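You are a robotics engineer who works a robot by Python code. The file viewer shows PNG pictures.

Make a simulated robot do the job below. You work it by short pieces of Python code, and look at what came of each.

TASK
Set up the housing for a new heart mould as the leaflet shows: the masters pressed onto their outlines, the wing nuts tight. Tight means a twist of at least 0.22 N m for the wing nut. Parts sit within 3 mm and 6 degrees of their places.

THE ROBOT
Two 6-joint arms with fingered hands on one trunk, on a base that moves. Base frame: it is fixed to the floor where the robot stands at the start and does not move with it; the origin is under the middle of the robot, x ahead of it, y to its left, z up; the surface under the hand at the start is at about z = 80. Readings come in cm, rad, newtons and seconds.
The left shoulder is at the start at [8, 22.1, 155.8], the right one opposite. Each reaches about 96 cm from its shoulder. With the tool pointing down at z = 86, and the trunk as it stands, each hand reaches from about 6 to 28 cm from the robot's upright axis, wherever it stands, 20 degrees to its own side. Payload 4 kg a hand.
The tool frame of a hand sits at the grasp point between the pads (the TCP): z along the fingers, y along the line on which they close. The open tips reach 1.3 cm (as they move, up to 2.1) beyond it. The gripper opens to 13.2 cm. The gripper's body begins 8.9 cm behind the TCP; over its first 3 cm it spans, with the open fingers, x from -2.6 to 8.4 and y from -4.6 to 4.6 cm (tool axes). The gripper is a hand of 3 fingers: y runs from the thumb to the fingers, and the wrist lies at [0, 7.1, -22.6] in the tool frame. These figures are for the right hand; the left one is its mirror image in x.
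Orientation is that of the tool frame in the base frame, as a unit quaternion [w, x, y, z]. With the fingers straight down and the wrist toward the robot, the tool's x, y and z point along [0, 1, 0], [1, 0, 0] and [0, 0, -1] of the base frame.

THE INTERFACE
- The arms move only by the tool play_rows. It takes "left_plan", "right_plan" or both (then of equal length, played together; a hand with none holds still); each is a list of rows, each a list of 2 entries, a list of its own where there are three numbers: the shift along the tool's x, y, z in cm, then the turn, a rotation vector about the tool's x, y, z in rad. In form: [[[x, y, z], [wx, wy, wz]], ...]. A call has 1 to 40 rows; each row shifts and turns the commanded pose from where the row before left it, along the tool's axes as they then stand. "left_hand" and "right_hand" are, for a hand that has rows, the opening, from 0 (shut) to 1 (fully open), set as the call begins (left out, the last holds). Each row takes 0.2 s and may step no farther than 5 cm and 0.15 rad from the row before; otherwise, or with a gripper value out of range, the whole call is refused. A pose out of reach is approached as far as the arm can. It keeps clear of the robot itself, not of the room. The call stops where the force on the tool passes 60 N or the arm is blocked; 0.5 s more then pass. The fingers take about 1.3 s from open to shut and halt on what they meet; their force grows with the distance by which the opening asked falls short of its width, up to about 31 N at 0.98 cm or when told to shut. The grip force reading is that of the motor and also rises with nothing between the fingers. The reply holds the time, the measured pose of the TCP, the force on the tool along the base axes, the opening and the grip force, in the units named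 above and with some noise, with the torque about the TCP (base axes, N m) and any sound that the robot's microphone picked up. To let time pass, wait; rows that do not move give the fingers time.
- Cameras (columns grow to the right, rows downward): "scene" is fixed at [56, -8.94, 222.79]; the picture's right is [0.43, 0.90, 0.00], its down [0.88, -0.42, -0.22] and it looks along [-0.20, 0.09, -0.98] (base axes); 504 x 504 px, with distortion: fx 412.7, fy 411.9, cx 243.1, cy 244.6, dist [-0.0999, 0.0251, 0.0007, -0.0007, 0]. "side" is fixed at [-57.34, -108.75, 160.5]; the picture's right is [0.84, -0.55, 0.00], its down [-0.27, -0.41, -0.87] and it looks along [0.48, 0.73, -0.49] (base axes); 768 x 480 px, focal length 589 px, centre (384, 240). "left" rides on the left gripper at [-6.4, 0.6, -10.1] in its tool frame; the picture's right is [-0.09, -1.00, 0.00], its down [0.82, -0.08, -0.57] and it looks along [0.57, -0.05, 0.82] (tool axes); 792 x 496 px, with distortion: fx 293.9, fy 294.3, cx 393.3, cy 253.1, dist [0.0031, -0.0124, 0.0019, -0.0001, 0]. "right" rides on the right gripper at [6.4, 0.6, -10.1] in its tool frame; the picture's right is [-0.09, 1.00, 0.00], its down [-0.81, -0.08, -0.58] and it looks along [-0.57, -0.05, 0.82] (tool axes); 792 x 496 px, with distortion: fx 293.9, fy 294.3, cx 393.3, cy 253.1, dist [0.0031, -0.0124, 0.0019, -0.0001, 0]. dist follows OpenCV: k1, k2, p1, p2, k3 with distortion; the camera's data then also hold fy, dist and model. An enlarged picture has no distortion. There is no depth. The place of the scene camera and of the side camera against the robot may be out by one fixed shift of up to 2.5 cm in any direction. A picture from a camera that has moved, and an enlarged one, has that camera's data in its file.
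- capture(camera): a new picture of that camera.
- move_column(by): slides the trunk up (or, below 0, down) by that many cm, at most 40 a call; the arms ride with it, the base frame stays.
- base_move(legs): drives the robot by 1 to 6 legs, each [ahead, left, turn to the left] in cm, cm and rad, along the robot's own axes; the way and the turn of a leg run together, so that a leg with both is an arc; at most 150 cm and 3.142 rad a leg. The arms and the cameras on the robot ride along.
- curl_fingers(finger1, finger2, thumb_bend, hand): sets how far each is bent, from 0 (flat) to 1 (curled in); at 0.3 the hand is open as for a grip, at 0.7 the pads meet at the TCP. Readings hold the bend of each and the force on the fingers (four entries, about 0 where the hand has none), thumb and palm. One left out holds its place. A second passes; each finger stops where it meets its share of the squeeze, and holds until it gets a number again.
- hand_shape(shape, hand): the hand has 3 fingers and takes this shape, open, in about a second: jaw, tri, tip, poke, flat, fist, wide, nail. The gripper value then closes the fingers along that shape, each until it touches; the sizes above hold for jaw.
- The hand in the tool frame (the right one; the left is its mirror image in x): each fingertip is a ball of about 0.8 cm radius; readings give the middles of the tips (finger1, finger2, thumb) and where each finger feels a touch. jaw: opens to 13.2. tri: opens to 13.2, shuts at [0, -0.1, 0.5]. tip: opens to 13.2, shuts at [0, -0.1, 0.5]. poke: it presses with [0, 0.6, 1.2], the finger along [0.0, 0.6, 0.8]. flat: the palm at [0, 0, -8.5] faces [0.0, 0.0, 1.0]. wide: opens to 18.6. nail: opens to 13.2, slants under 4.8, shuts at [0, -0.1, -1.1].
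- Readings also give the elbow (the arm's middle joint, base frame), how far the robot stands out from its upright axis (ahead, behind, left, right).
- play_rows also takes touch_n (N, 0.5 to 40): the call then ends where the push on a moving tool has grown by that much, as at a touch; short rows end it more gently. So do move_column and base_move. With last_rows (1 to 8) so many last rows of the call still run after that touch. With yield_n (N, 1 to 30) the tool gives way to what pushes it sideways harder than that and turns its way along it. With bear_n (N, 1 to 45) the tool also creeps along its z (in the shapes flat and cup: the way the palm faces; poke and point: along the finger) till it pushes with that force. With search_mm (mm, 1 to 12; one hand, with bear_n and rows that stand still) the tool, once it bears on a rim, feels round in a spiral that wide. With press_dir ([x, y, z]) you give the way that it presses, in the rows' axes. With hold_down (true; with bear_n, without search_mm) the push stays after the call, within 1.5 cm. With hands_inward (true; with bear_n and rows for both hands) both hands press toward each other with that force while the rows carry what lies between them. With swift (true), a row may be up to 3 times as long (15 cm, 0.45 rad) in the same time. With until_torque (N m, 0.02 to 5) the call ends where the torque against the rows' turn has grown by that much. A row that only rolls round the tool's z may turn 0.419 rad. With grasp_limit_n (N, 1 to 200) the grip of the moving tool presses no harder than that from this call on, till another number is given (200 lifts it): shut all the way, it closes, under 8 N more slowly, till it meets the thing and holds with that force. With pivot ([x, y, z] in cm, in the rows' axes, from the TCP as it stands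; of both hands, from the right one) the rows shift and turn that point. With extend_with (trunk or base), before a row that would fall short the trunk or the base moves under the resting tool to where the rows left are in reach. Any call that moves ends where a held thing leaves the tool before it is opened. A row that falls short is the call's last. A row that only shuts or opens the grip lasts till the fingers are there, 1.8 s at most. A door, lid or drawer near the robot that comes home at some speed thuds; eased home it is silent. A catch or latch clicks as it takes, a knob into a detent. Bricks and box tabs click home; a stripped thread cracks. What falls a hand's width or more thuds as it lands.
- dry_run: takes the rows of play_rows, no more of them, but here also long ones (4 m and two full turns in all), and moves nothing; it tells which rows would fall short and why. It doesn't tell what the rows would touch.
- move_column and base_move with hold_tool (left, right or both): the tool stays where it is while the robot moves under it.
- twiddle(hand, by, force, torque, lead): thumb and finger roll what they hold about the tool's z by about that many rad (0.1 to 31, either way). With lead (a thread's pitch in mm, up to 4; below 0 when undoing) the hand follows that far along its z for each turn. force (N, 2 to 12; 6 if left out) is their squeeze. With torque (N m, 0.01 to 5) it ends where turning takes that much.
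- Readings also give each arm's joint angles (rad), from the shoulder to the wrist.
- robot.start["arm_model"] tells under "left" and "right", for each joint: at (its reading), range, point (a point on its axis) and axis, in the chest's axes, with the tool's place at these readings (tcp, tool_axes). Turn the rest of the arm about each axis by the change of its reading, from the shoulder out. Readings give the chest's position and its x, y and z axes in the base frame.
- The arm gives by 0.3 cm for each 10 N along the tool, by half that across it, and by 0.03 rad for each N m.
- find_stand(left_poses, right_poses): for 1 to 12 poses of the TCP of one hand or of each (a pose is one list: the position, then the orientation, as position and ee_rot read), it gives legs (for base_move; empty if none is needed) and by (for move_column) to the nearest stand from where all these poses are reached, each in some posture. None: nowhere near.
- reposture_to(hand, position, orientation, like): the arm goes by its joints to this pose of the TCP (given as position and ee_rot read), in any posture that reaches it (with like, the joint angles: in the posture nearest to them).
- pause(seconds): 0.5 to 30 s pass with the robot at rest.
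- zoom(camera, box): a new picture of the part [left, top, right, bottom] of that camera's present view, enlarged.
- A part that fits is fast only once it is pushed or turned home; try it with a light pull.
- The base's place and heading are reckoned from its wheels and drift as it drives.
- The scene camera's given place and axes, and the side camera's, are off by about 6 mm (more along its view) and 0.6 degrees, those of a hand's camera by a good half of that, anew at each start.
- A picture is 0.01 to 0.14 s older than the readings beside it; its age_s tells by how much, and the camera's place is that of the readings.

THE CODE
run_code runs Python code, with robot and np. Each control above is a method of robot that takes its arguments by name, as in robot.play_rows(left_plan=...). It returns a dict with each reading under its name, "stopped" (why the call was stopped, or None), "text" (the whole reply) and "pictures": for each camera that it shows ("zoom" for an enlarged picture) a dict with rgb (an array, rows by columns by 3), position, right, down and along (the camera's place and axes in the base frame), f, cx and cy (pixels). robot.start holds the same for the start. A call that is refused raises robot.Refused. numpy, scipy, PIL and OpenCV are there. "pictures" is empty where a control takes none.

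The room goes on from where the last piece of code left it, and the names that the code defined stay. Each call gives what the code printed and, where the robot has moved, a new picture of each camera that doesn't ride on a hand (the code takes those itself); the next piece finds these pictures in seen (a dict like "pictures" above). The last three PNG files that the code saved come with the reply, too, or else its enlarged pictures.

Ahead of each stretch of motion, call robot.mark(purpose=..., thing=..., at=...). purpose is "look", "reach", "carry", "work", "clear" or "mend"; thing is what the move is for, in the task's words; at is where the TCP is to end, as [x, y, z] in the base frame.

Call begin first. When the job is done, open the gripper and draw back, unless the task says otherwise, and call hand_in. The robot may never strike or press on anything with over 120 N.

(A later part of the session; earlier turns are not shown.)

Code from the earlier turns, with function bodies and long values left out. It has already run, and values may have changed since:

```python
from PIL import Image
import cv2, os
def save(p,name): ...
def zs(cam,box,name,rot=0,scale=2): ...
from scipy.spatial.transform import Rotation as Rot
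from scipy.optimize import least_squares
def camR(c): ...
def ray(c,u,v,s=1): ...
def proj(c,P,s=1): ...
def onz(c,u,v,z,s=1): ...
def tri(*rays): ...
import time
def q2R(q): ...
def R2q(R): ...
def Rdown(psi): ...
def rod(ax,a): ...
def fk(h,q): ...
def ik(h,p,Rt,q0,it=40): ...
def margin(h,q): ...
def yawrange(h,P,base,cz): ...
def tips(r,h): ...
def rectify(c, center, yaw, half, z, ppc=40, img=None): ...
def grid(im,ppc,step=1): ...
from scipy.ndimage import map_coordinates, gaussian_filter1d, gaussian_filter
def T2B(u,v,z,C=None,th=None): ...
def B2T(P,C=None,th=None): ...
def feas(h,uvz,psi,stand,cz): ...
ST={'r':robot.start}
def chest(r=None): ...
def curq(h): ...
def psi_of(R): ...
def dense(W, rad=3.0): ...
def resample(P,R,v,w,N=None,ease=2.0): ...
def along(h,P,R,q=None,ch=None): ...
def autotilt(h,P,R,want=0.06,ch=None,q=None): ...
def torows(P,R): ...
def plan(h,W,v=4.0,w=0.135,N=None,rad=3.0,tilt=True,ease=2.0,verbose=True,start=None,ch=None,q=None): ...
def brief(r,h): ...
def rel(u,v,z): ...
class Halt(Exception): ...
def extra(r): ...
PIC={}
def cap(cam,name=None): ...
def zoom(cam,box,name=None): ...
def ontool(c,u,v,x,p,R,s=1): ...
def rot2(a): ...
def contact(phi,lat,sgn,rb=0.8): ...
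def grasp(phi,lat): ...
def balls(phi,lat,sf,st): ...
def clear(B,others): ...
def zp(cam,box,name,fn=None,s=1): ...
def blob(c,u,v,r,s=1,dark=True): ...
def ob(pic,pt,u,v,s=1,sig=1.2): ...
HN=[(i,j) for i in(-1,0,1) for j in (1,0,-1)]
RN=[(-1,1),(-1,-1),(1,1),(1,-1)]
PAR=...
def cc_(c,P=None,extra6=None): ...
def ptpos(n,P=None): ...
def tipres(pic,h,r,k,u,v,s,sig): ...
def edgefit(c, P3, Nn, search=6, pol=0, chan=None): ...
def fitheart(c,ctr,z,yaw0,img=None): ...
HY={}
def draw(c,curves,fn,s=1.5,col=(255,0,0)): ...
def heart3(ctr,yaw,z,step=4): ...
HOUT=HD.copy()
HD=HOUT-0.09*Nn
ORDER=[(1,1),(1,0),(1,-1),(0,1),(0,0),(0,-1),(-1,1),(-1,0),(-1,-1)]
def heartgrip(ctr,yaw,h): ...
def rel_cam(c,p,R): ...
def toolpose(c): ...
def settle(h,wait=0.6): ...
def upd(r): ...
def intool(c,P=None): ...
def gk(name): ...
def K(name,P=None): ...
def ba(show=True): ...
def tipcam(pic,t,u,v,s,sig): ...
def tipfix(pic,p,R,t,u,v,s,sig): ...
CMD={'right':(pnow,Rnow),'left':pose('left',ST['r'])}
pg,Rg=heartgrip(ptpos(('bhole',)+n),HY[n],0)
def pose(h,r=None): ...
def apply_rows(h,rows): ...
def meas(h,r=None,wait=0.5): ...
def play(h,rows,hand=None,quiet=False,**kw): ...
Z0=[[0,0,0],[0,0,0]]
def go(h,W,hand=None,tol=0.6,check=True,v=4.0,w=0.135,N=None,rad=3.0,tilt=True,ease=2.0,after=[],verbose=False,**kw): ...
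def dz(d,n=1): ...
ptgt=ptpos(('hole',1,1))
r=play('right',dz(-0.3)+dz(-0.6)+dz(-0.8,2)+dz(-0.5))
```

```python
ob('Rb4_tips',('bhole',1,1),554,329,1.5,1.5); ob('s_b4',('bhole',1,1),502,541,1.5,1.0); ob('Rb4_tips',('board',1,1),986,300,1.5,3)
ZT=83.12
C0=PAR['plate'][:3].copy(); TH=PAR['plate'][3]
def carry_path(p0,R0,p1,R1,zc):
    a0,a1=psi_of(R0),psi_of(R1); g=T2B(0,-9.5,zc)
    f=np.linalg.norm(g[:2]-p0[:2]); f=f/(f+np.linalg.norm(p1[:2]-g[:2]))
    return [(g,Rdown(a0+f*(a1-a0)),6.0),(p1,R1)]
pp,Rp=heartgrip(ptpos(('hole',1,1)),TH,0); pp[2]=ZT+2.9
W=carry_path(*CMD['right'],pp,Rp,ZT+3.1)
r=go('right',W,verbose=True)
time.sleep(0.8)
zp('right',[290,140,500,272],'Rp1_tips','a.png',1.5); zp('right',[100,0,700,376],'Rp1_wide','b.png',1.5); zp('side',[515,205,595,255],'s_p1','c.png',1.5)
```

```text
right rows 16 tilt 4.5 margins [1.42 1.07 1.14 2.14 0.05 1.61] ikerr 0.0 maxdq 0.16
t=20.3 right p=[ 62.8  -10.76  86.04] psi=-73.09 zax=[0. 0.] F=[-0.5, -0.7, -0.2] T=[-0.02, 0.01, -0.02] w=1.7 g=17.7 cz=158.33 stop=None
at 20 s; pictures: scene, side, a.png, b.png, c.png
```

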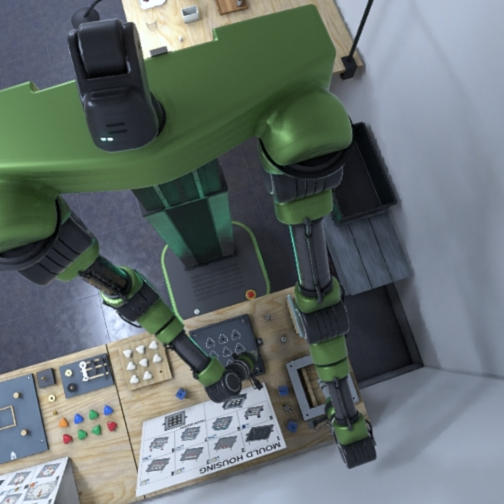

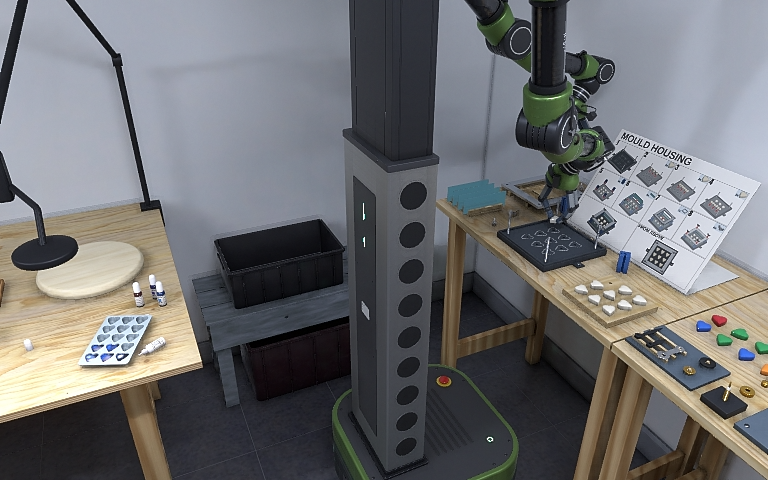

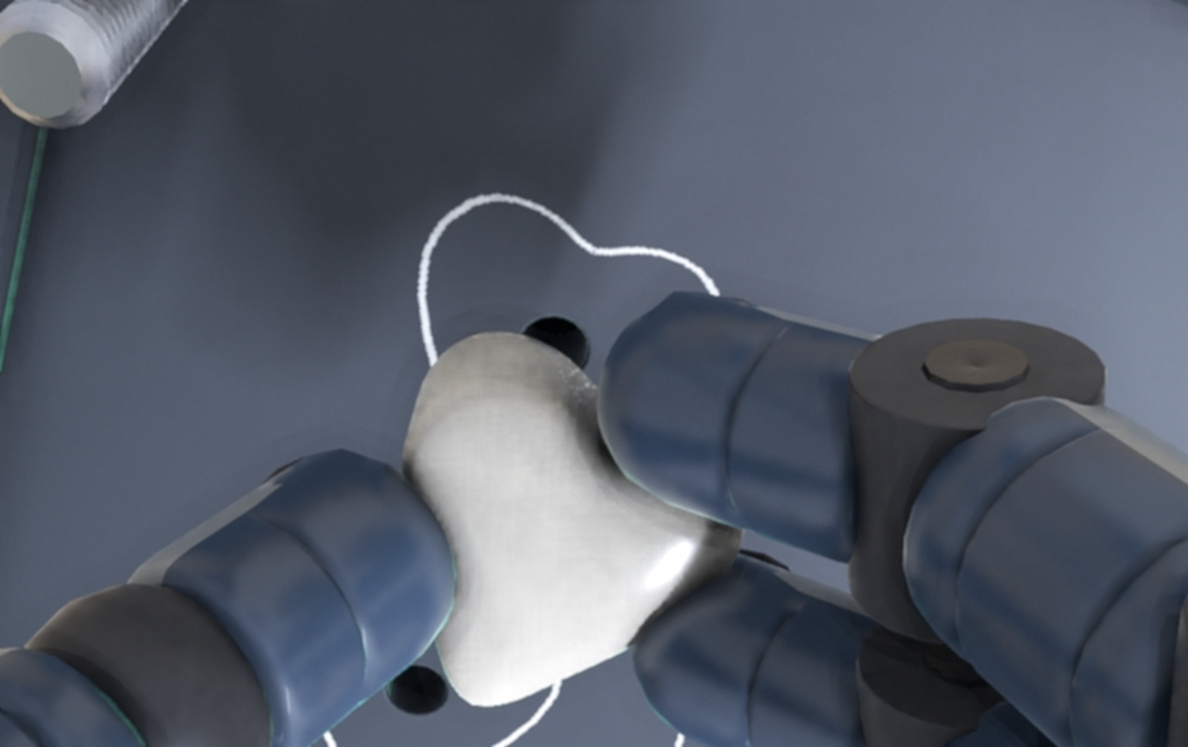

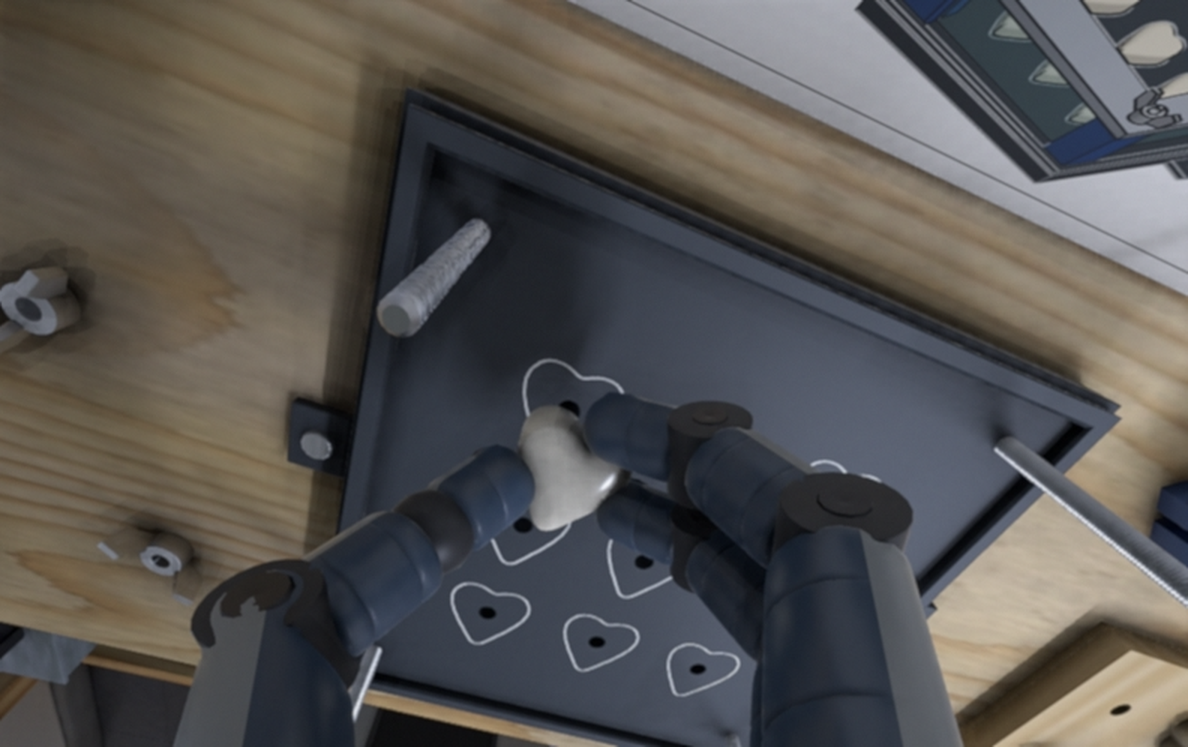

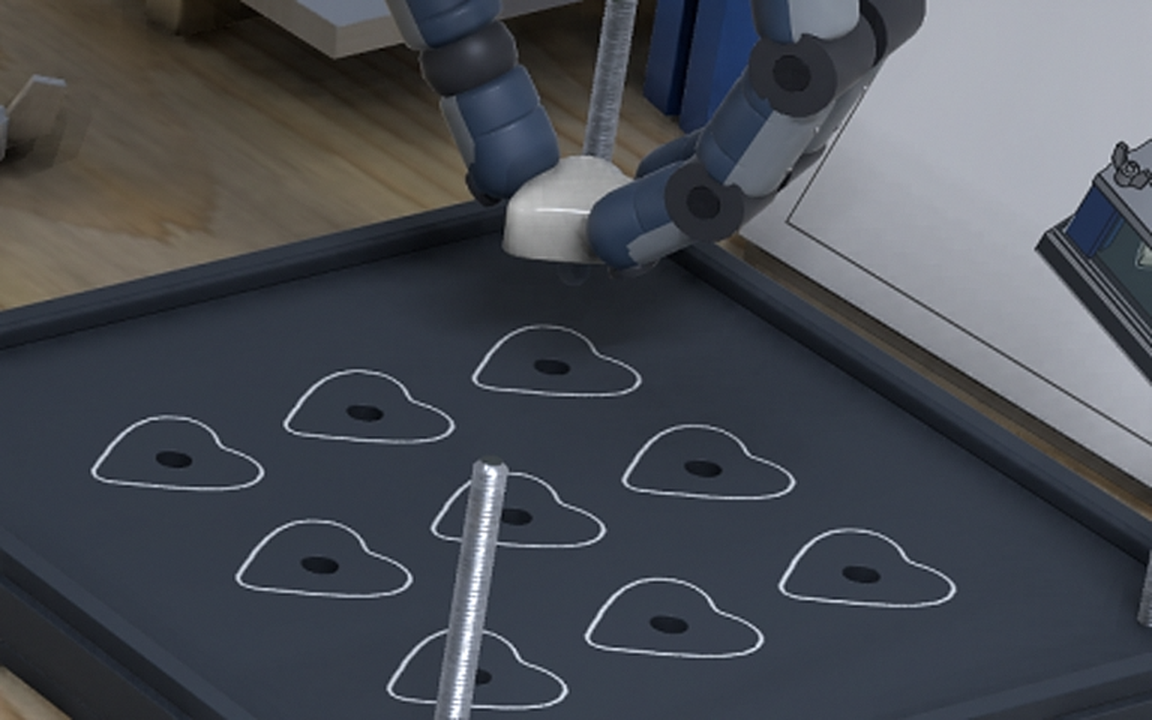

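```python
def normals2(H):
    T=np.roll(H,-3,0)-np.roll(H,3,0); N=np.c_[T[:,1],-T[:,0]]; return N/np.linalg.norm(N,axis=1)[:,None]
NO=normals2(HOUT)
def moved(c,x):
    d=dict(c); R=Rot.from_rotvec(x[3:]).as_matrix()@camR(c); d.update(position=np.array(c['position'])+x[:3],right=R[:,0],down=R[:,1],along=R[:,2]); return d
def inimg(c,uv,m=6): return (uv[:,0]>m)&(uv[:,1]>m)&(uv[:,0]<c['rgb'].shape[1]-m)&(uv[:,1]<c['rgb'].shape[0]-m)
def ridge(c,P3,N3,search):
    g=gaussian_filter(c['rgb'].astype(float).mean(2),0.7); a=proj(c,P3); n=proj(c,P3+0.1*N3)-a; ppc=np.linalg.norm(n,axis=1)*10
    tg=proj(c,P3+0.1*np.cross([0,0,1.],N3))-a; nn=np.c_[tg[:,1],-tg[:,0]]; nn/=np.linalg.norm(nn,axis=1)[:,None]; ppc=np.abs((nn*n).sum(1))*10
    t=np.linspace(-1,1,81); S=lambda off:a[:,None]+nn[:,None]*((t[None]*search+off)*ppc[:,None])[...,None]
    f=lambda s:map_coordinates(g,[s[...,1],s[...,0]],order=1,mode='nearest')
    v=f(S(0)); w=np.maximum(0.11,2.2/ppc)[:,None]; lo=np.maximum(f(S(w)),f(S(-w))); sc=v-lo
    sm=gaussian_filter1d(np.where(sc>0.3*sc.max(1,keepdims=True),v,0),3,axis=1); i=sm.argmax(1); k=np.arange(len(a))
    ok=(sc[k,i]>35)&inimg(c,a)&(i>2)&(i<78)
    return S(0)[k,i],nn,ok,ppc
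def outline3(n,step=6):
    ctr=ptpos(('hole',)+n); Rz=rot2(PAR['plate'][3]); P=np.c_[HOUT[::step]@Rz.T+ctr[:2],np.full(len(HOUT[::step]),ctr[2])]; return P,np.c_[NO[::step]@Rz.T,np.zeros(len(P))]
def reg(cams,free,pts=[],sp=0.2,sr=0.003,show=True):
    # common correction x of the cameras (world shift, rotation about the camera) against the plate's outlines; pts: (cam index,P,u,v)
    PN=[outline3(n) for n in free]; P3=np.vstack([a for a,b in PN]); N3=np.vstack([b for a,b in PN]); x=np.zeros(6)
    for srch in (0.35,0.2,0.1):
        D=[ridge(moved(c,x),P3,N3,srch) for c in cams]
        def res(x):
            o=[]
            for c,(q,nn,ok,ppc) in zip(cams,D): o.append((((proj(moved(c,x),P3[ok])-q[ok])*nn[ok]).sum(1))/np.maximum(1.0,0.02*ppc[ok]))
            for i,P,u,v in pts: o.append((proj(moved(cams[i],x),P)[0]-[u,v])/0.6)
            return np.concatenate(o+[x[:3]/sp,x[3:]/sr])
        s=least_squares(res,x,loss='cauchy',f_scale=1.0,x_scale=[.1,.1,.1,.003,.003,.003]); x=s.x
    if show: print('reg',x.round(4),'n',[int(d[2].sum()) for d in D],'med',np.median(np.abs(s.fun)).round(2))
    return x
PROF=[(0,0),(0.7,0),(0.85,0.02),(0.97,0.08),(1.07,0.19),(1.14,0.38)]
def heartsil(c,x,step=5):
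    R=Rot.from_rotvec([x[4],x[5],0]).as_matrix()@Rot.from_euler('z',x[3],degrees=True).as_matrix(); H=HD[::step]; N=NO[::step]
    L=np.array([np.c_[H-N*i,np.full(len(H),z)] for z,i in PROF]); Wd=L@R.T+x[:3]
    uv=np.array([proj(c,w) for w in Wd]); tg=np.roll(uv[0],-1,0)-np.roll(uv[0],1,0); n=np.c_[tg[:,1],-tg[:,0]]; n/=np.linalg.norm(n,axis=1)[:,None]
    out=proj(c,Wd[0]+0.1*np.c_[N,np.zeros(len(N))]@R.T)-uv[0]; n*=np.sign((n*out).sum(1))[:,None]
    k=(uv*n).sum(2).argmax(0); j=np.arange(len(H)); return L[k,j],uv[k,j],n
def fitheld(cams,x0,sig,show=True,fn=None):
    x=np.array(x0,float)
    for srch in (0.28,0.14,0.07):
        D=[]
        for c in cams:
            rgb=gaussian_filter(c['rgb'].astype(float),(0.7,0.7,0)); L,uv,n=heartsil(c,x); ppc=c['f']/np.linalg.norm(x[:3]-c['position'])
            t=np.linspace(-1,1,61)*srch*ppc; S=uv[:,None]+n[:,None]*t[None,:,None]
            smp=lambda S:np.stack([map_coordinates(rgb[...,k],[S[...,1],S[...,0]],order=1,mode='nearest') for k in range(3)],-1)
            gr=np.linalg.norm(smp(S+n[:,None]*0.8)-smp(S-n[:,None]*0.8),axis=2)*(smp(S-n[:,None]*2)[...,0]>smp(S+n[:,None]*2)[...,0]-4); i=gr.argmax(1); j=np.arange(len(uv)); q=S[j,i]
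            d=max(3,0.06*ppc); ins=smp((q-n*d)[:,None])[:,0]; 
            ok=(gr[j,i]>8)&(i>1)&(i<59)&(ins[:,0]>ins[:,2]*0.93)&(ins[:,0]>60)&inimg(c,uv)
            D.append((L[ok],q[ok],n[ok],ppc))
        def res(x):
            R=Rot.from_rotvec([x[4],x[5],0]).as_matrix()@Rot.from_euler('z',x[3],degrees=True).as_matrix()
            return np.concatenate([((proj(c,L@R.T+x[:3])-q)*n).sum(1)/(0.015*ppc) for c,(L,q,n,ppc) in zip(cams,D)]+[(x-x0)/sig*1.5])
        s=least_squares(res,x,loss='cauchy',f_scale=1.0,x_scale=[.1,.1,.1,2,.02,.02]); x=s.x
    if show: print('held',x.round(3),'n',[len(d[0]) for d in D],'med',np.median(np.abs(s.fun)).round(2))
    if fn:
        ims=[]
        for c,d in zip(cams,D):
            L,uv,n=heartsil(c,x,3); m=proj(c,x[:3])[0]; hw=int(d[3]*2.6); sc=280/hw; M=np.array([[sc,0,280-sc*m[0]],[0,sc,280-sc*m[1]]]); im=cv2.warpAffine(c['rgb'],M,(560,560),flags=cv2.INTER_CUBIC)
            for u,v in uv@M[:,:2].T+M[:,2]: cv2.circle(im,(int(round(u)),int(round(v))),1,(255,0,0),-1)
            for u,v in d[1]@M[:,:2].T+M[:,2]: cv2.circle(im,(int(round(u)),int(round(v))),1,(0,255,0),-1)
            ims.append(im)
        Image.fromarray(np.hstack(ims)).save(fn)
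    return x
for n,uv in [((-1,1),(487,612)),((-1,0),(596,641)),((-1,-1),(698,669)),((0,0),(644,562))]: ob('Rp1_wide',('hole',)+n,*blob(PIC['Rp1_wide'],*uv,13,1.5),sig=0.7)
ob('Rp1_tips',('hole',0,1),418,689,1.5,2); ob('Rp1_tips',('rodtop',1,1),38,74,1.5,3); ob('Rp1_wide',('rodtop',1,1),396,319,1.5,1.5); ob('Rp1_wide',('rodbot',1,-1),1003,446,1.5,2); ob('Rp1_wide',('bhole',1,1),1120,710,1.5,1.5)
ob('Rp1_wide','nut2',29,309,1.5,2); ob('Rp1_wide','nut1',160,561,1.5,2)
ba()
C0=PAR['plate'][:3].copy(); TH=PAR['plate'][3]
ca=[K('Rp1_tips'),K('Rp1_wide')]; x=reg(ca,HN); ca=[moved(c,x) for c in ca]
cs=K('s_p1'); xs=reg([cs],HN,sp=0.1,sr=1e-5); cs=moved(cs,xs)
tg=ptpos(('hole',1,1)); x0=np.r_[tg+[0,0,2.9],TH,0,0]
xh=fitheld([ca[0],cs],x0,np.array([.3,.3,.3,5,.03,.03]),fn='a.png'); print('err',xh[:3]-tg,xh[3]-TH)
draw(ca[1],[outline3(n)[0] for n in HN]+[np.array([ptpos((k,)+m) for m in RN for k in('rodtop','rodbot')])],'b.png')
draw(cs,[outline3(n)[0] for n in HN]+[xh[:3]-np.array([[0,0,z] for z in np.arange(0,1.3,0.2)])],'c.png')
```

```text
shift [-0.426  2.092  0.132] +- [0.449 0.487 0.483]
scene [ 0.037 -0.158 -0.447  0.001 -0.002  0.012] +- [0.4   0.396 0.481 0.003 0.003 0.003]
side [0.055 0.117 0.399 0.007 0.004 0.001] +- [0.392 0.391 0.536 0.001 0.002 0.002]
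left [ 0.213 -0.01  -0.706 -0.003  0.003  0.002] +- [0.117 0.115 0.165 0.004 0.005 0.004]
right [ 0.41  -0.041 -0.728  0.001 -0.005 -0.008] +- [0.048 0.073 0.118 0.002 0.002 0.003]
plate [ 57.43  -14.563  81.61   -8.826   4.499   8.194   7.146] +- [0.057 0.05  0.122 0.146 0.007 0.013 0.031]
board [ 48.602 -40.854  81.629  -8.947   7.459] +- [0.061 0.054 0.122 0.168 0.016]
frame [80.189  9.627 82.178 -7.868  8.196] +- [0.102 0.101 0.144 0.19  0.015]
vis [-0.001  0.055] +- [0.04  0.098]
{'L_tipT': 0.2, 'Rb0_board': 0.2, 'Rb0_plate': 0.6, 'Rb0_tips': 0.2, 'Rb1_wide': 0.6, 'Rb4_tips': 0.3, 'Rp1_tips': 0.5, 'Rp1_wide': 0.3, 'frame': 0.2, 'hearts': 0.4, 'plate': 0.3, 's_b4': 0.4, 's_frame': 0.2, 's_hearts': 0.4, 's_plate': 0.6, 's_walls': 0.2, 'walls': 0.4}
reg [ 0.042  0.051 -0.051 -0.     0.002  0.003] n [37, 270] med 0.18
reg [-0.171 -0.144  0.076  0.     0.    -0.   ] n [520] med 0.21
held [ 62.639 -10.914  84.476 -10.715   0.019   0.001] n [35, 39] med 0.95
err [ 0.073 -0.107  2.867] -1.8890962154068038
at 20 s; pictures: a.png, b.png, c.png
```

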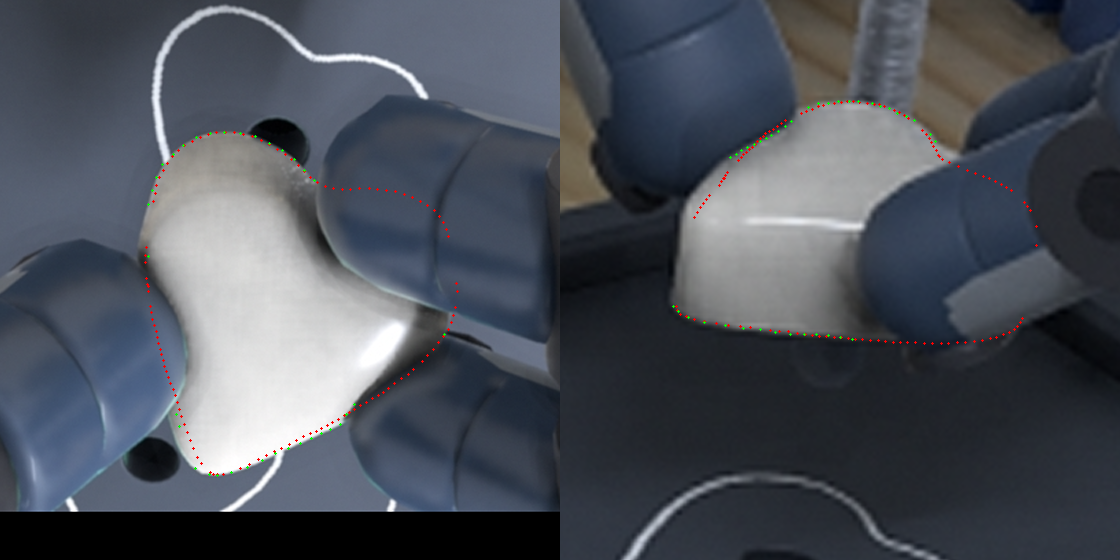

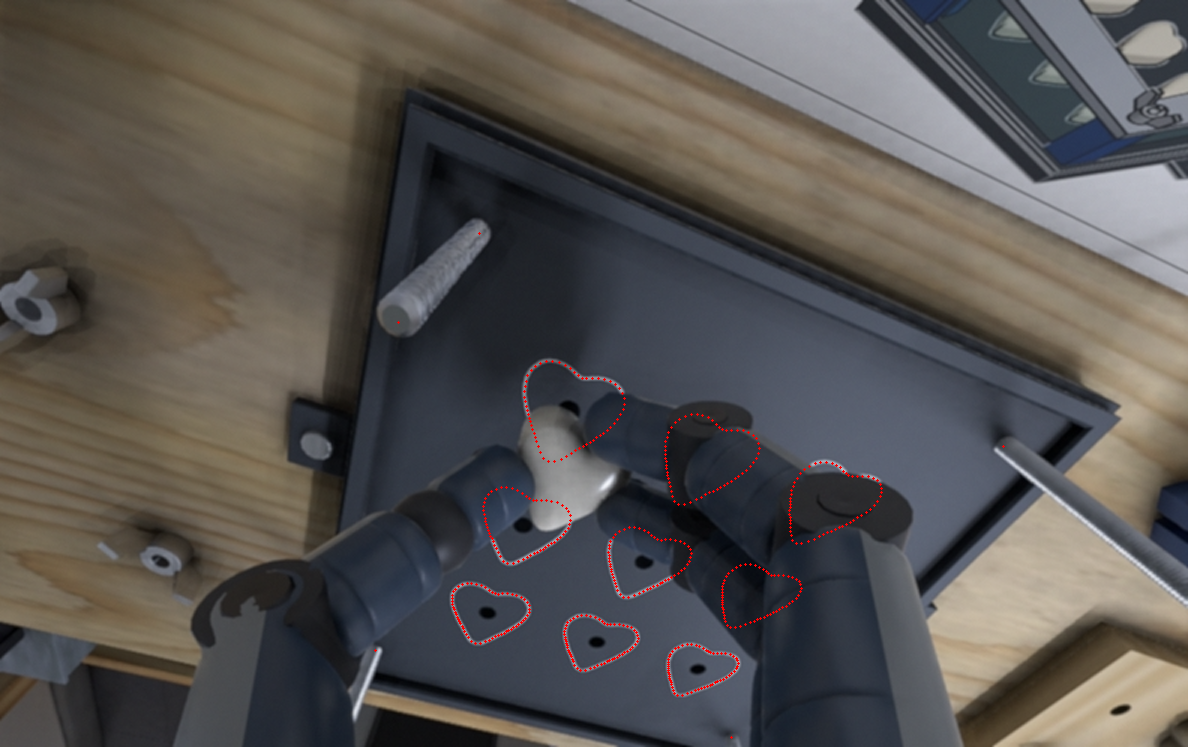

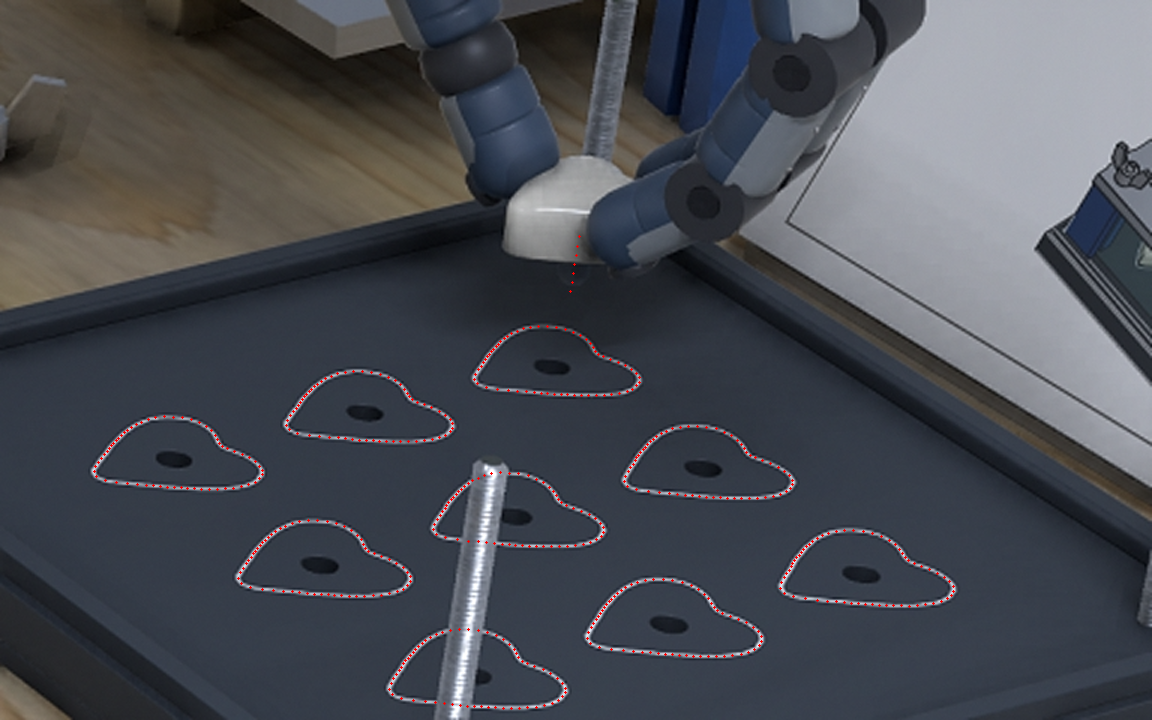

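```python
def correct(h,xh,tg,yaw,height):
    p,R=CMD[h]; dR=Rot.from_euler('z',yaw-xh[3],degrees=True).as_matrix()
    return tg+[0,0,height]+dR@(p-xh[:3]),dR@R
p1,R1=correct('right',xh,tg,TH,1.25); zseat=p1[2]-1.25; print(p1,zseat)
r=go('right',[(p1,R1)],v=0.5,ease=1,after=dz(0.15,11),touch_n=4.0,tol=None)
print('height',CMD['right'][0][2]-zseat,r['right_touch'])
zp('right',[290,140,500,272],'Rp2_tips','a.png',1.5); zp('side',[515,205,595,255],'s_p2','c.png',1.5)
```

```text
[ 62.753 -10.586  84.403] 83.15345630704012
t=24.0 right p=[ 62.76 -10.65  83.19] psi=-71.36 zax=[-0.004 -0.001] F=[0.3, -1.5, 0.9] T=[0.0, -0.02, -0.02] w=1.57 g=5.1 cz=158.33 stop=stopped in row 16 (right hand): the force on the tool changed by as much as was asked; the commanded pose now lies on the row's line, as far along as the tool got
    ['heard: snap', "stopped in row 16 (right hand): the force on the tool changed by as much as was asked; the commanded pose now lies on the row's line, as far along as the tool got"]
height 0.10795616722502643 [[0.65, 1.14, 0.62], [-0.72, 1.1, 0.72], [-0.06, -1.07, 0.64]]
at 24 s; pictures: scene, side, a.png, c.png
```

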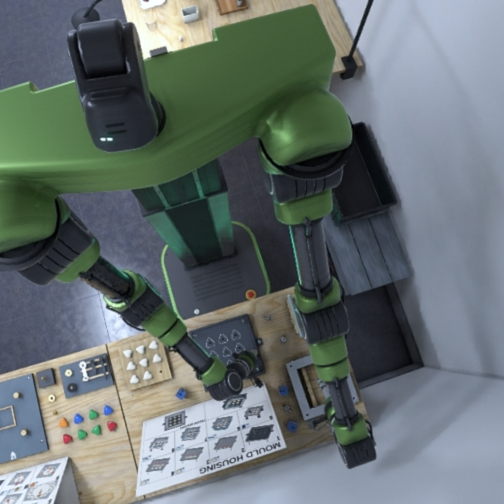

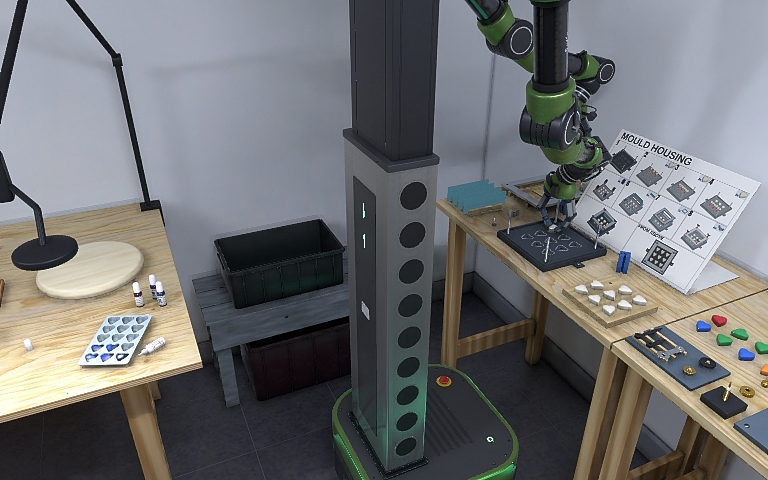

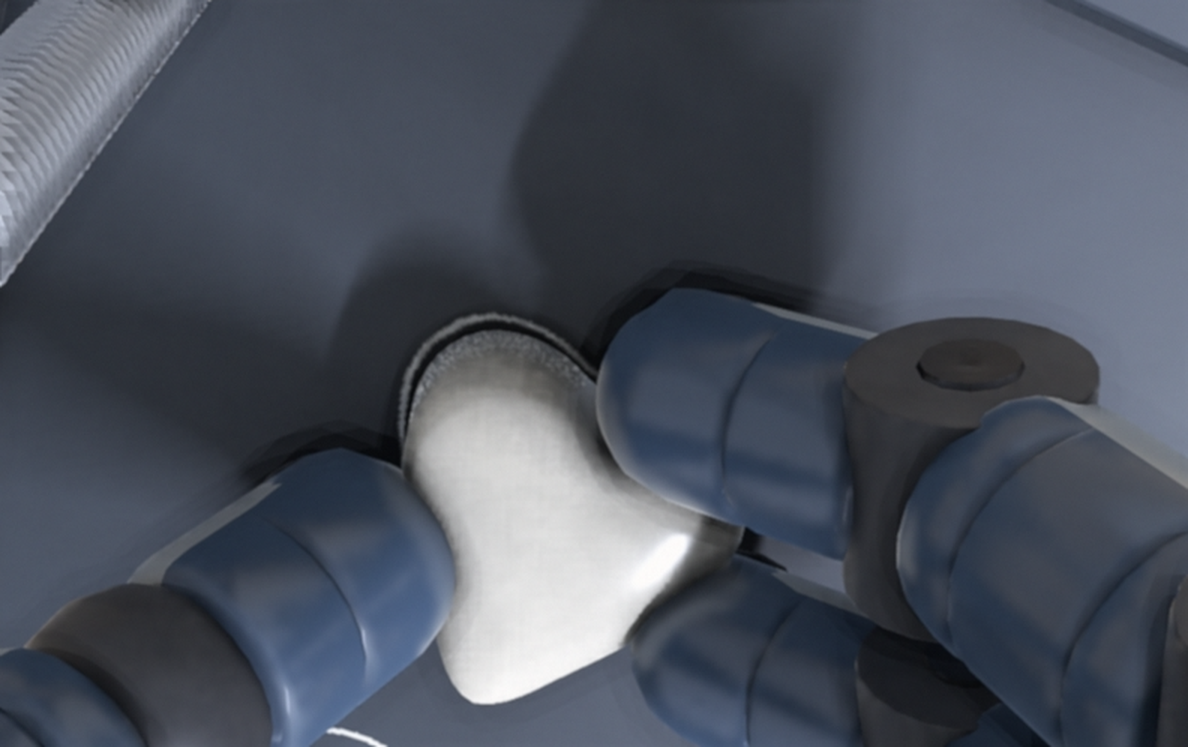

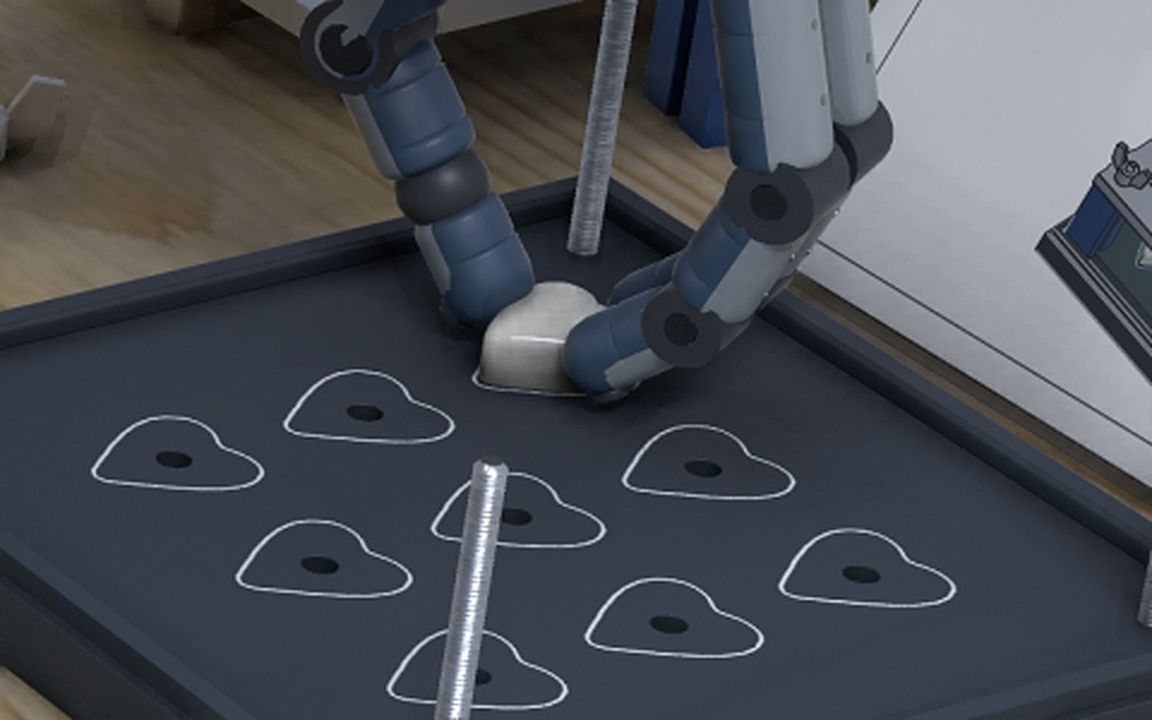

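```python
robot.mark(purpose='work',thing='first master',at=CMD['right'][0].round(1).tolist())
r=play('right',dz(-0.07,2)+[Z0]*2); print(r['right_finger forces'])
time.sleep(0.3)
zp('right',[290,140,500,272],'Rp3_tips','a.png',1.5); zp('side',[535,218,575,243],'s_p3','c.png',1.5)
```

```text
t=24.9 right p=[ 62.68 -10.5   83.25] psi=-71.36 zax=[-0.004 -0.001] F=[0.8, -1.8, 0.8] T=[-0.01, 0.02, 0.03] w=1.54 g=4.6 cz=158.32 stop=None
[2.3, 3.5, 0.0, 0.0, 2.7, 0.0]
at 25 s; pictures: scene, side, a.png, c.png
```

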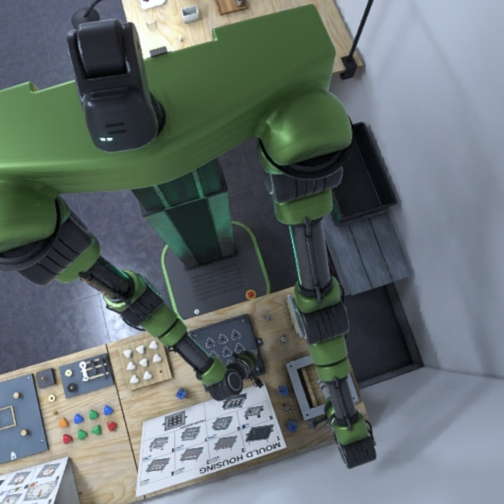

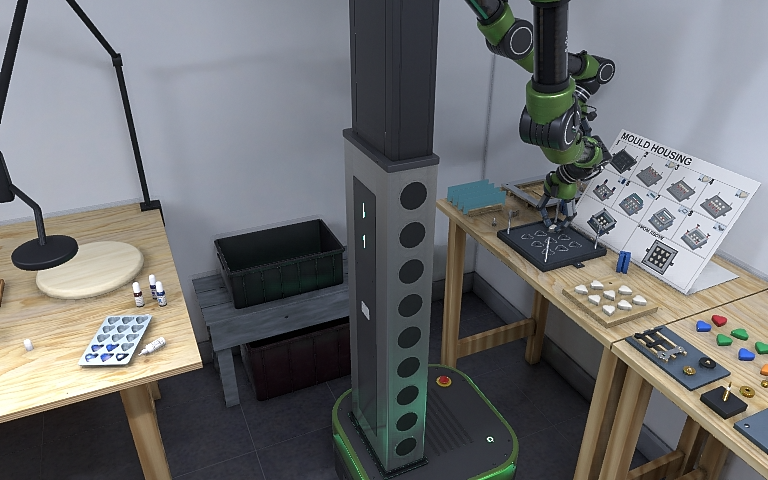

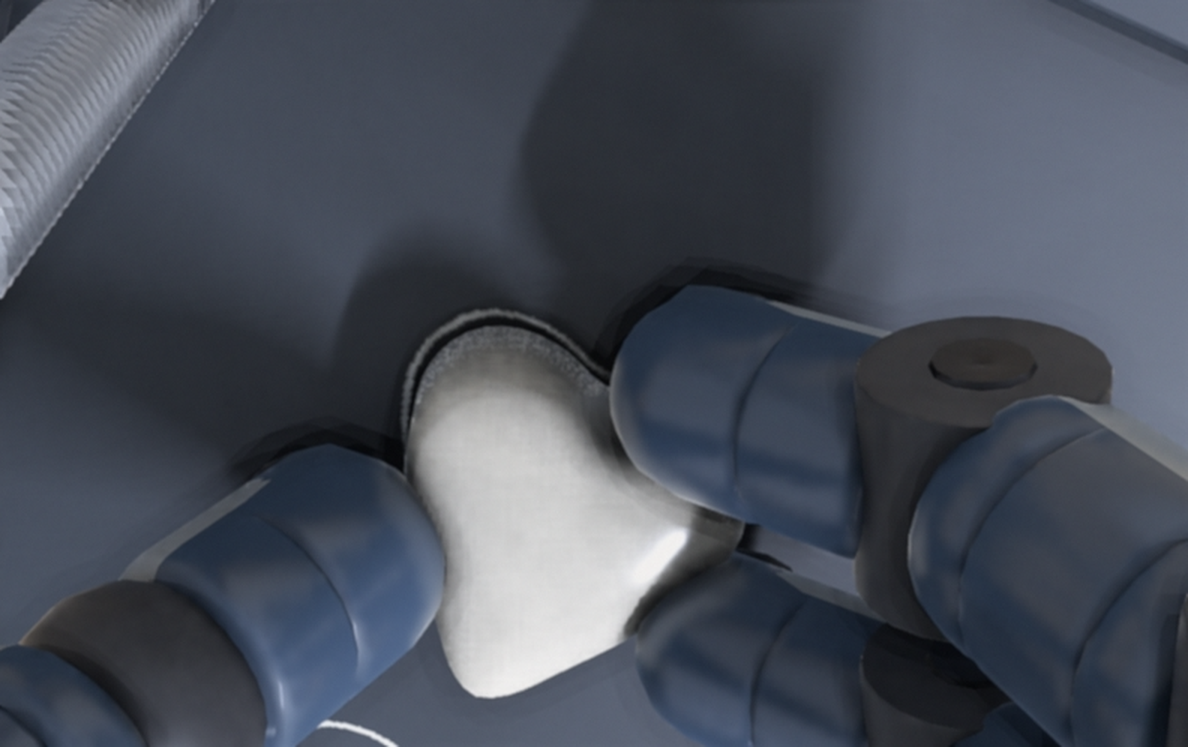

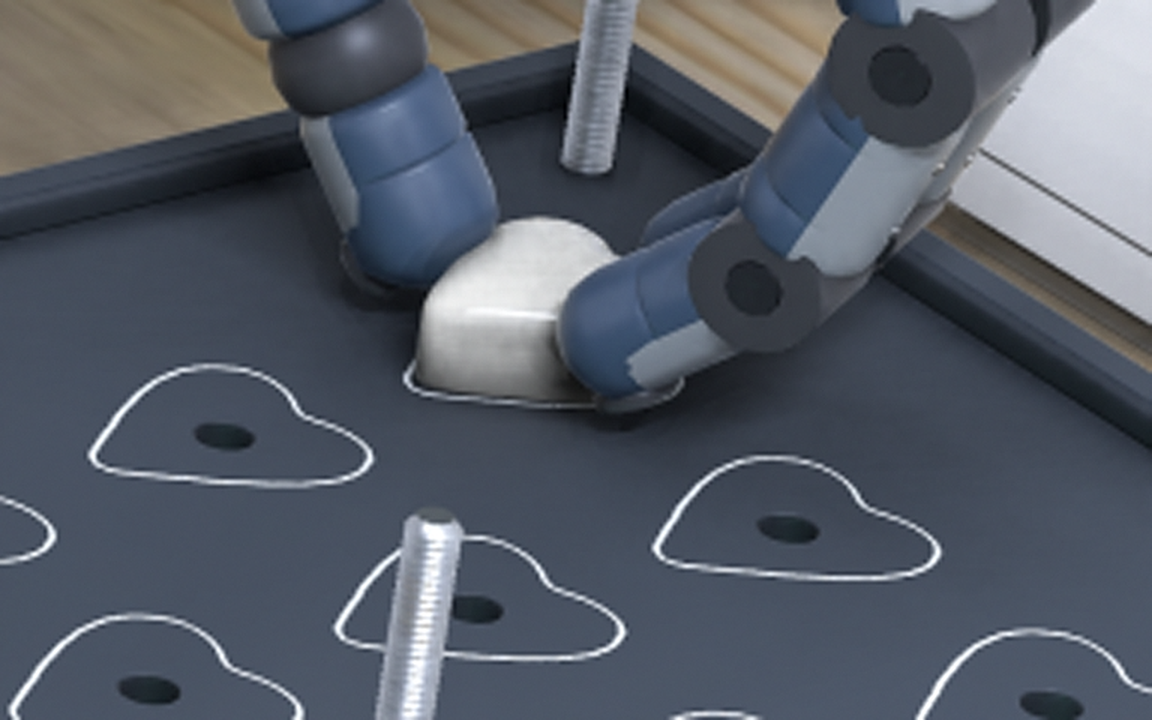

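```python
def tl(pic,u,v,x,s=1.5):
    o,d=ray(intool(PIC[pic]),u,v,s); return (o+d*(x-o[0])/d[0]).round(2)
for x in (2.1,2.3): print('w1.7',tl('Rp1_wide',847,499,x),tl('Rp1_wide',707,413,x-0.1),'w3.0',tl('Rb1_wide',1078,604,x),tl('Rb1_wide',915,490,x-0.1),' edge',tl('Rp1_wide',912,510,x),tl('Rb1_wide',1165,625,x))
print('thumb',tl('Rp1_wide',258,597,1.25),tl('Rp1_wide',192,625,1.25))
p,R=CMD['right']; cs2=moved(K('s_p2'),xs)
def sl(c,u,v,x,s=1.5):
    o,d=ray(c,u,v,s); o=R.T@(o-p); d=R.T@d; return (o+d*(x-o[0])/d[0]).round(2)
print('side f2 pip',sl(cs2,768,203,-2.3),'edge',sl(cs2,812,203,-2.3),'dip',sl(cs2,680,328,-2.2),'thumb knuckle',sl(cs2,347,45,-1.25),sl(cs2,301,45,-1.25))
print('f1 pip outer',sl(cs2,893,130,2.3), 'triangulated pip', tri(ray(intool(PIC['Rp1_wide']),847,499,1.5),(lambda o,d:(R.T@(o-p)+[4.6,0,0],R.T@d))(*ray(cs2,768,203,1.5))))
```

```text
w1.7 [ 2.1   4.36 -4.09] [ 2.    2.98 -0.81] w3.0 [ 2.1   4.82 -4.28] [ 2.    3.83 -0.86]  edge [ 2.1   5.08 -4.45] [ 2.1   5.53 -4.76]
w1.7 [ 2.3   4.21 -4.37] [ 2.2   2.89 -1.22] w3.0 [ 2.3   4.66 -4.55] [ 2.2   3.72 -1.27]  edge [ 2.3   4.91 -4.71] [ 2.3   5.34 -5.01]
thumb [ 1.25 -4.52 -4.45] [ 1.25 -5.27 -4.98]
side f2 pip [-2.3   4.49 -4.01] edge [-2.3   5.31 -4.27] dip [-2.2   3.2  -0.89] thumb knuckle [-1.25 -4.53 -4.19] [-1.25 -5.46 -3.91]
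f1 pip outer [ 2.3   5.09 -3.92] triangulated pip (array([ 2.112,  4.456, -4.072]), np.float64(0.09199799744461866))
at 25 s; pictures: none, as the robot has not moved
```

```python
HP=np.vstack([np.c_[HD[::4]+NO[::4]*(0.03-i),np.full(90,z)] for z,i in PROF+[(0.4,0),(1.2,0.7)]])
def segd(P,a,b):
    d=b-a; t=np.clip((P-a)@d/(d@d),0,1); return np.linalg.norm(P-a-t[:,None]*d,axis=1)
def links(w):
    k=(w-1.7)
    F=[(1.48+0.5*k*1.2,0.5,0.78),(3.1+0.58*k,-0.87,0.85),(4.4+0.33*k,-4.07-0.12*k,1.0),(2.8,-8.3,1.1)]
    T=[(-1.6-0.6*k,0.37,0.8),(-3.0-0.5*k,-1.2,0.85),(-4.5-0.35*k,-4.3,1.2),(-2.6,-8.5,1.2)]
    out=[]
    for x,L in((1.2,F),(-1.2,F),(0,T)): out.append([(np.array([x,L[i][0],L[i][1]]),np.array([x,L[i+1][0],L[i+1][1]]),L[i][2] if i==0 else max(L[i][2],L[i+1][2])) for i in range(3)])
    return out
def gap3(p,R,w,P,r0=0):
    Q=(P-p)@R; return np.array([min((segd(Q,a,b)-r-r0).min() for a,b,r in L) for L in links(w)])
def gripfor(phi):
    lats=np.arange(-0.8,0.8,0.01); d=[]
    for l in lats:
        a,b=contact(phi,l+1.2,1),contact(phi,l-1.2,1); d.append(9 if a is None or b is None else abs(a[0]-b[0]))
    l=lats[np.argmin(d)]; return l,contact(phi,l+1.2,1)[0],contact(phi,l,-1)[0]
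GR={}
def hgrip(ctr,yaw,phi,h=1.5):
    if phi not in GR: GR[phi]=gripfor(phi)
    l,sf,st=GR[phi]; R=Rdown(yaw+phi); return np.array(ctr)+R[:,0]*l+R[:,1]*((sf-st)/2+0.055)+[0,0,h],R,sf+st-1.6
def hpts(L): return np.vstack([HP@Rot.from_euler('z',y,degrees=True).as_matrix().T+c for c,y in L]) if L else np.array([[99,99,99.]])
RODS=np.vstack([[[a*8.2,b*8.2,z] for z in np.arange(0,7.4,0.2)] for a,b in RN])
def placegap(n,phi,done):
    p,R,w=hgrip([n[0]*4.5,n[1]*4.5,0],0,phi); P=hpts([(np.array([m[0]*4.5,m[1]*4.5,0]),0) for m in done])
    rg=np.min([gap3(p+[0,0,z],R,w+0.4,RODS,0.3) for z in (0,1,2,3)],0)
    return f"{n} phi {phi} w {w:.2f} held {gap3(p,R,w-0.3,P).round(2)} open {gap3(p,R,w+0.4,P).round(2)} rod {rg.round(2)}"
for k,n in enumerate(ORDER):
    if k: print(placegap(n,-64,ORDER[:k]))
print()
for phi in (-76,-80,-84,-88,-92,-100,-110,-120): print(placegap((1,-1),phi,ORDER[:2]))
print()
for phi in (-56,-60,-64,-68,-72,-76): print(placegap((1,0),phi,[(1,1),(1,-1)]))
print()
for phi in (-68,-72,-76): print(placegap((-1,1),phi,ORDER[:6]))
print()
for k,n in enumerate(ORDER[1:],1):
    P=hpts([(ptpos(('bhole',)+m),HY[m]) for m in ORDER[k+1:]]); s=str(n)
    for phi in (-64,-84):
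        p,R,w=hgrip(ptpos(('bhole',)+n),HY[n],phi); s+=f' {phi}: {gap3(p,R,w+0.7,P).round(2)}'
    print(s)
```

```text
(1, 0) phi -64 w 2.11 held [3.29 4.21 0.77] open [3.7  4.56 0.65] rod [3.24 3.   5.32]
(1, -1) phi -64 w 2.11 held [3.29 4.21 0.77] open [3.7  4.56 0.65] rod [-0.95  1.35  6.11]
(0, 1) phi -64 w 2.11 held [0.37 2.01 2.91] open [0.48 1.75 3.24] rod [6.73 8.97 4.79]
(0, 0) phi -64 w 2.11 held [0.37 2.01 0.77] open [0.48 1.75 0.65] rod [5.35 6.53 5.83]
(0, -1) phi -64 w 2.11 held [0.37 2.74 0.77] open [0.48 2.79 0.65] rod [3.53 5.75 8.19]
(-1, 1) phi -64 w 2.11 held [0.37 2.01 2.91] open [0.48 1.75 3.24] rod [6.48 5.86 0.38]
(-1, 0) phi -64 w 2.11 held [0.37 2.01 0.77] open [0.48 1.75 0.65] rod [6.96 4.59 2.7 ]
(-1, -1) phi -64 w 2.11 held [0.37 2.74 0.77] open [0.48 2.79 0.65] rod [5.24 2.85 5.27]

(1, -1) phi -76 w 2.19 held [3.59 4.1  0.45] open [4.01 4.49 0.19] rod [-0.23  2.17  6.  ]
(1, -1) phi -80 w 2.24 held [3.71 4.09 0.36] open [4.13 4.48 0.08] rod [0.04 2.44 5.95]
(1, -1) phi -84 w 2.28 held [3.81 4.06 0.3 ] open [4.23 4.46 0.  ] rod [0.3 2.7 5.9]
(1, -1) phi -88 w 2.31 held [3.9  4.01 0.25] open [ 4.31  4.42 -0.06] rod [0.55 2.95 5.83]
(1, -1) phi -92 w 2.33 held [3.98 3.97 0.22] open [ 4.39  4.38 -0.08] rod [0.8  3.19 5.76]
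(1, -1) phi -100 w 2.40 held [4.14 3.89 0.26] open [ 4.54  4.31 -0.03] rod [1.36 3.71 5.59]
(1, -1) phi -110 w 2.47 held [4.28 3.77 0.4 ] open [4.66 4.18 0.15] rod [2.12 4.39 5.39]
(1, -1) phi -120 w 2.55 held [4.27 3.61 0.43] open [4.65 4.03 0.21] rod [2.88 5.26 5.35]

(1, 0) phi -56 w 2.08 held [1.68 0.16 1.08] open [ 1.67 -0.09  0.96] rod [3.65 2.83 6.09]
(1, 0) phi -60 w 2.08 held [1.54 0.18 0.91] open [ 1.51 -0.08  0.8 ] rod [3.44 2.9  5.7 ]
(1, 0) phi -64 w 2.11 held [1.39 0.2  0.77] open [ 1.35 -0.06  0.65] rod [3.24 3.   5.32]
(1, 0) phi -68 w 2.13 held [1.25 0.24 0.65] open [ 1.2  -0.03  0.48] rod [3.08 3.14 4.93]
(1, 0) phi -72 w 2.15 held [1.1  0.26 0.56] open [1.04 0.01 0.33] rod [2.93 3.31 4.55]
(1, 0) phi -76 w 2.19 held [0.96 0.29 0.45] open [0.9  0.07 0.19] rod [2.83 3.5  4.18]

(-1, 1) phi -68 w 2.13 held [0.43 2.16 2.8 ] open [0.58 1.91 3.12] rod [6.52 5.77 0.77]
(-1, 1) phi -72 w 2.15 held [0.51 2.31 2.7 ] open [0.71 2.09 3.01] rod [6.57 5.69 1.16]
(-1, 1) phi -76 w 2.19 held [0.61 2.47 2.6 ] open [0.83 2.27 2.91] rod [6.61 5.6  1.53]

(1, 0) -64: [2.97 3.56 1.02] -84: [3.61 3.04 0.42]
(1, -1) -64: [3.27 4.76 1.15] -84: [3.96 4.82 0.29]
(0, 1) -64: [3.   3.9  0.76] -84: [3.66 3.36 0.54]
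(0, 0) -64: [4.16 2.2  0.05] -84: [ 3.85  1.59 -0.16]
(0, -1) -64: [3.13 4.35 1.15] -84: [3.75 4.38 0.13]
(-1, 1) -64: [4.78 3.37 1.44] -84: [4.74 2.78 2.48]
(-1, 0) -64: [4.23 2.36 2.57] -84: [3.96 1.75 3.52]
(-1, -1) -64: [151.51 153.9  152.98] -84: [152.29 154.58 151.52]
at 25 s; pictures: none, as the robot has not moved
```

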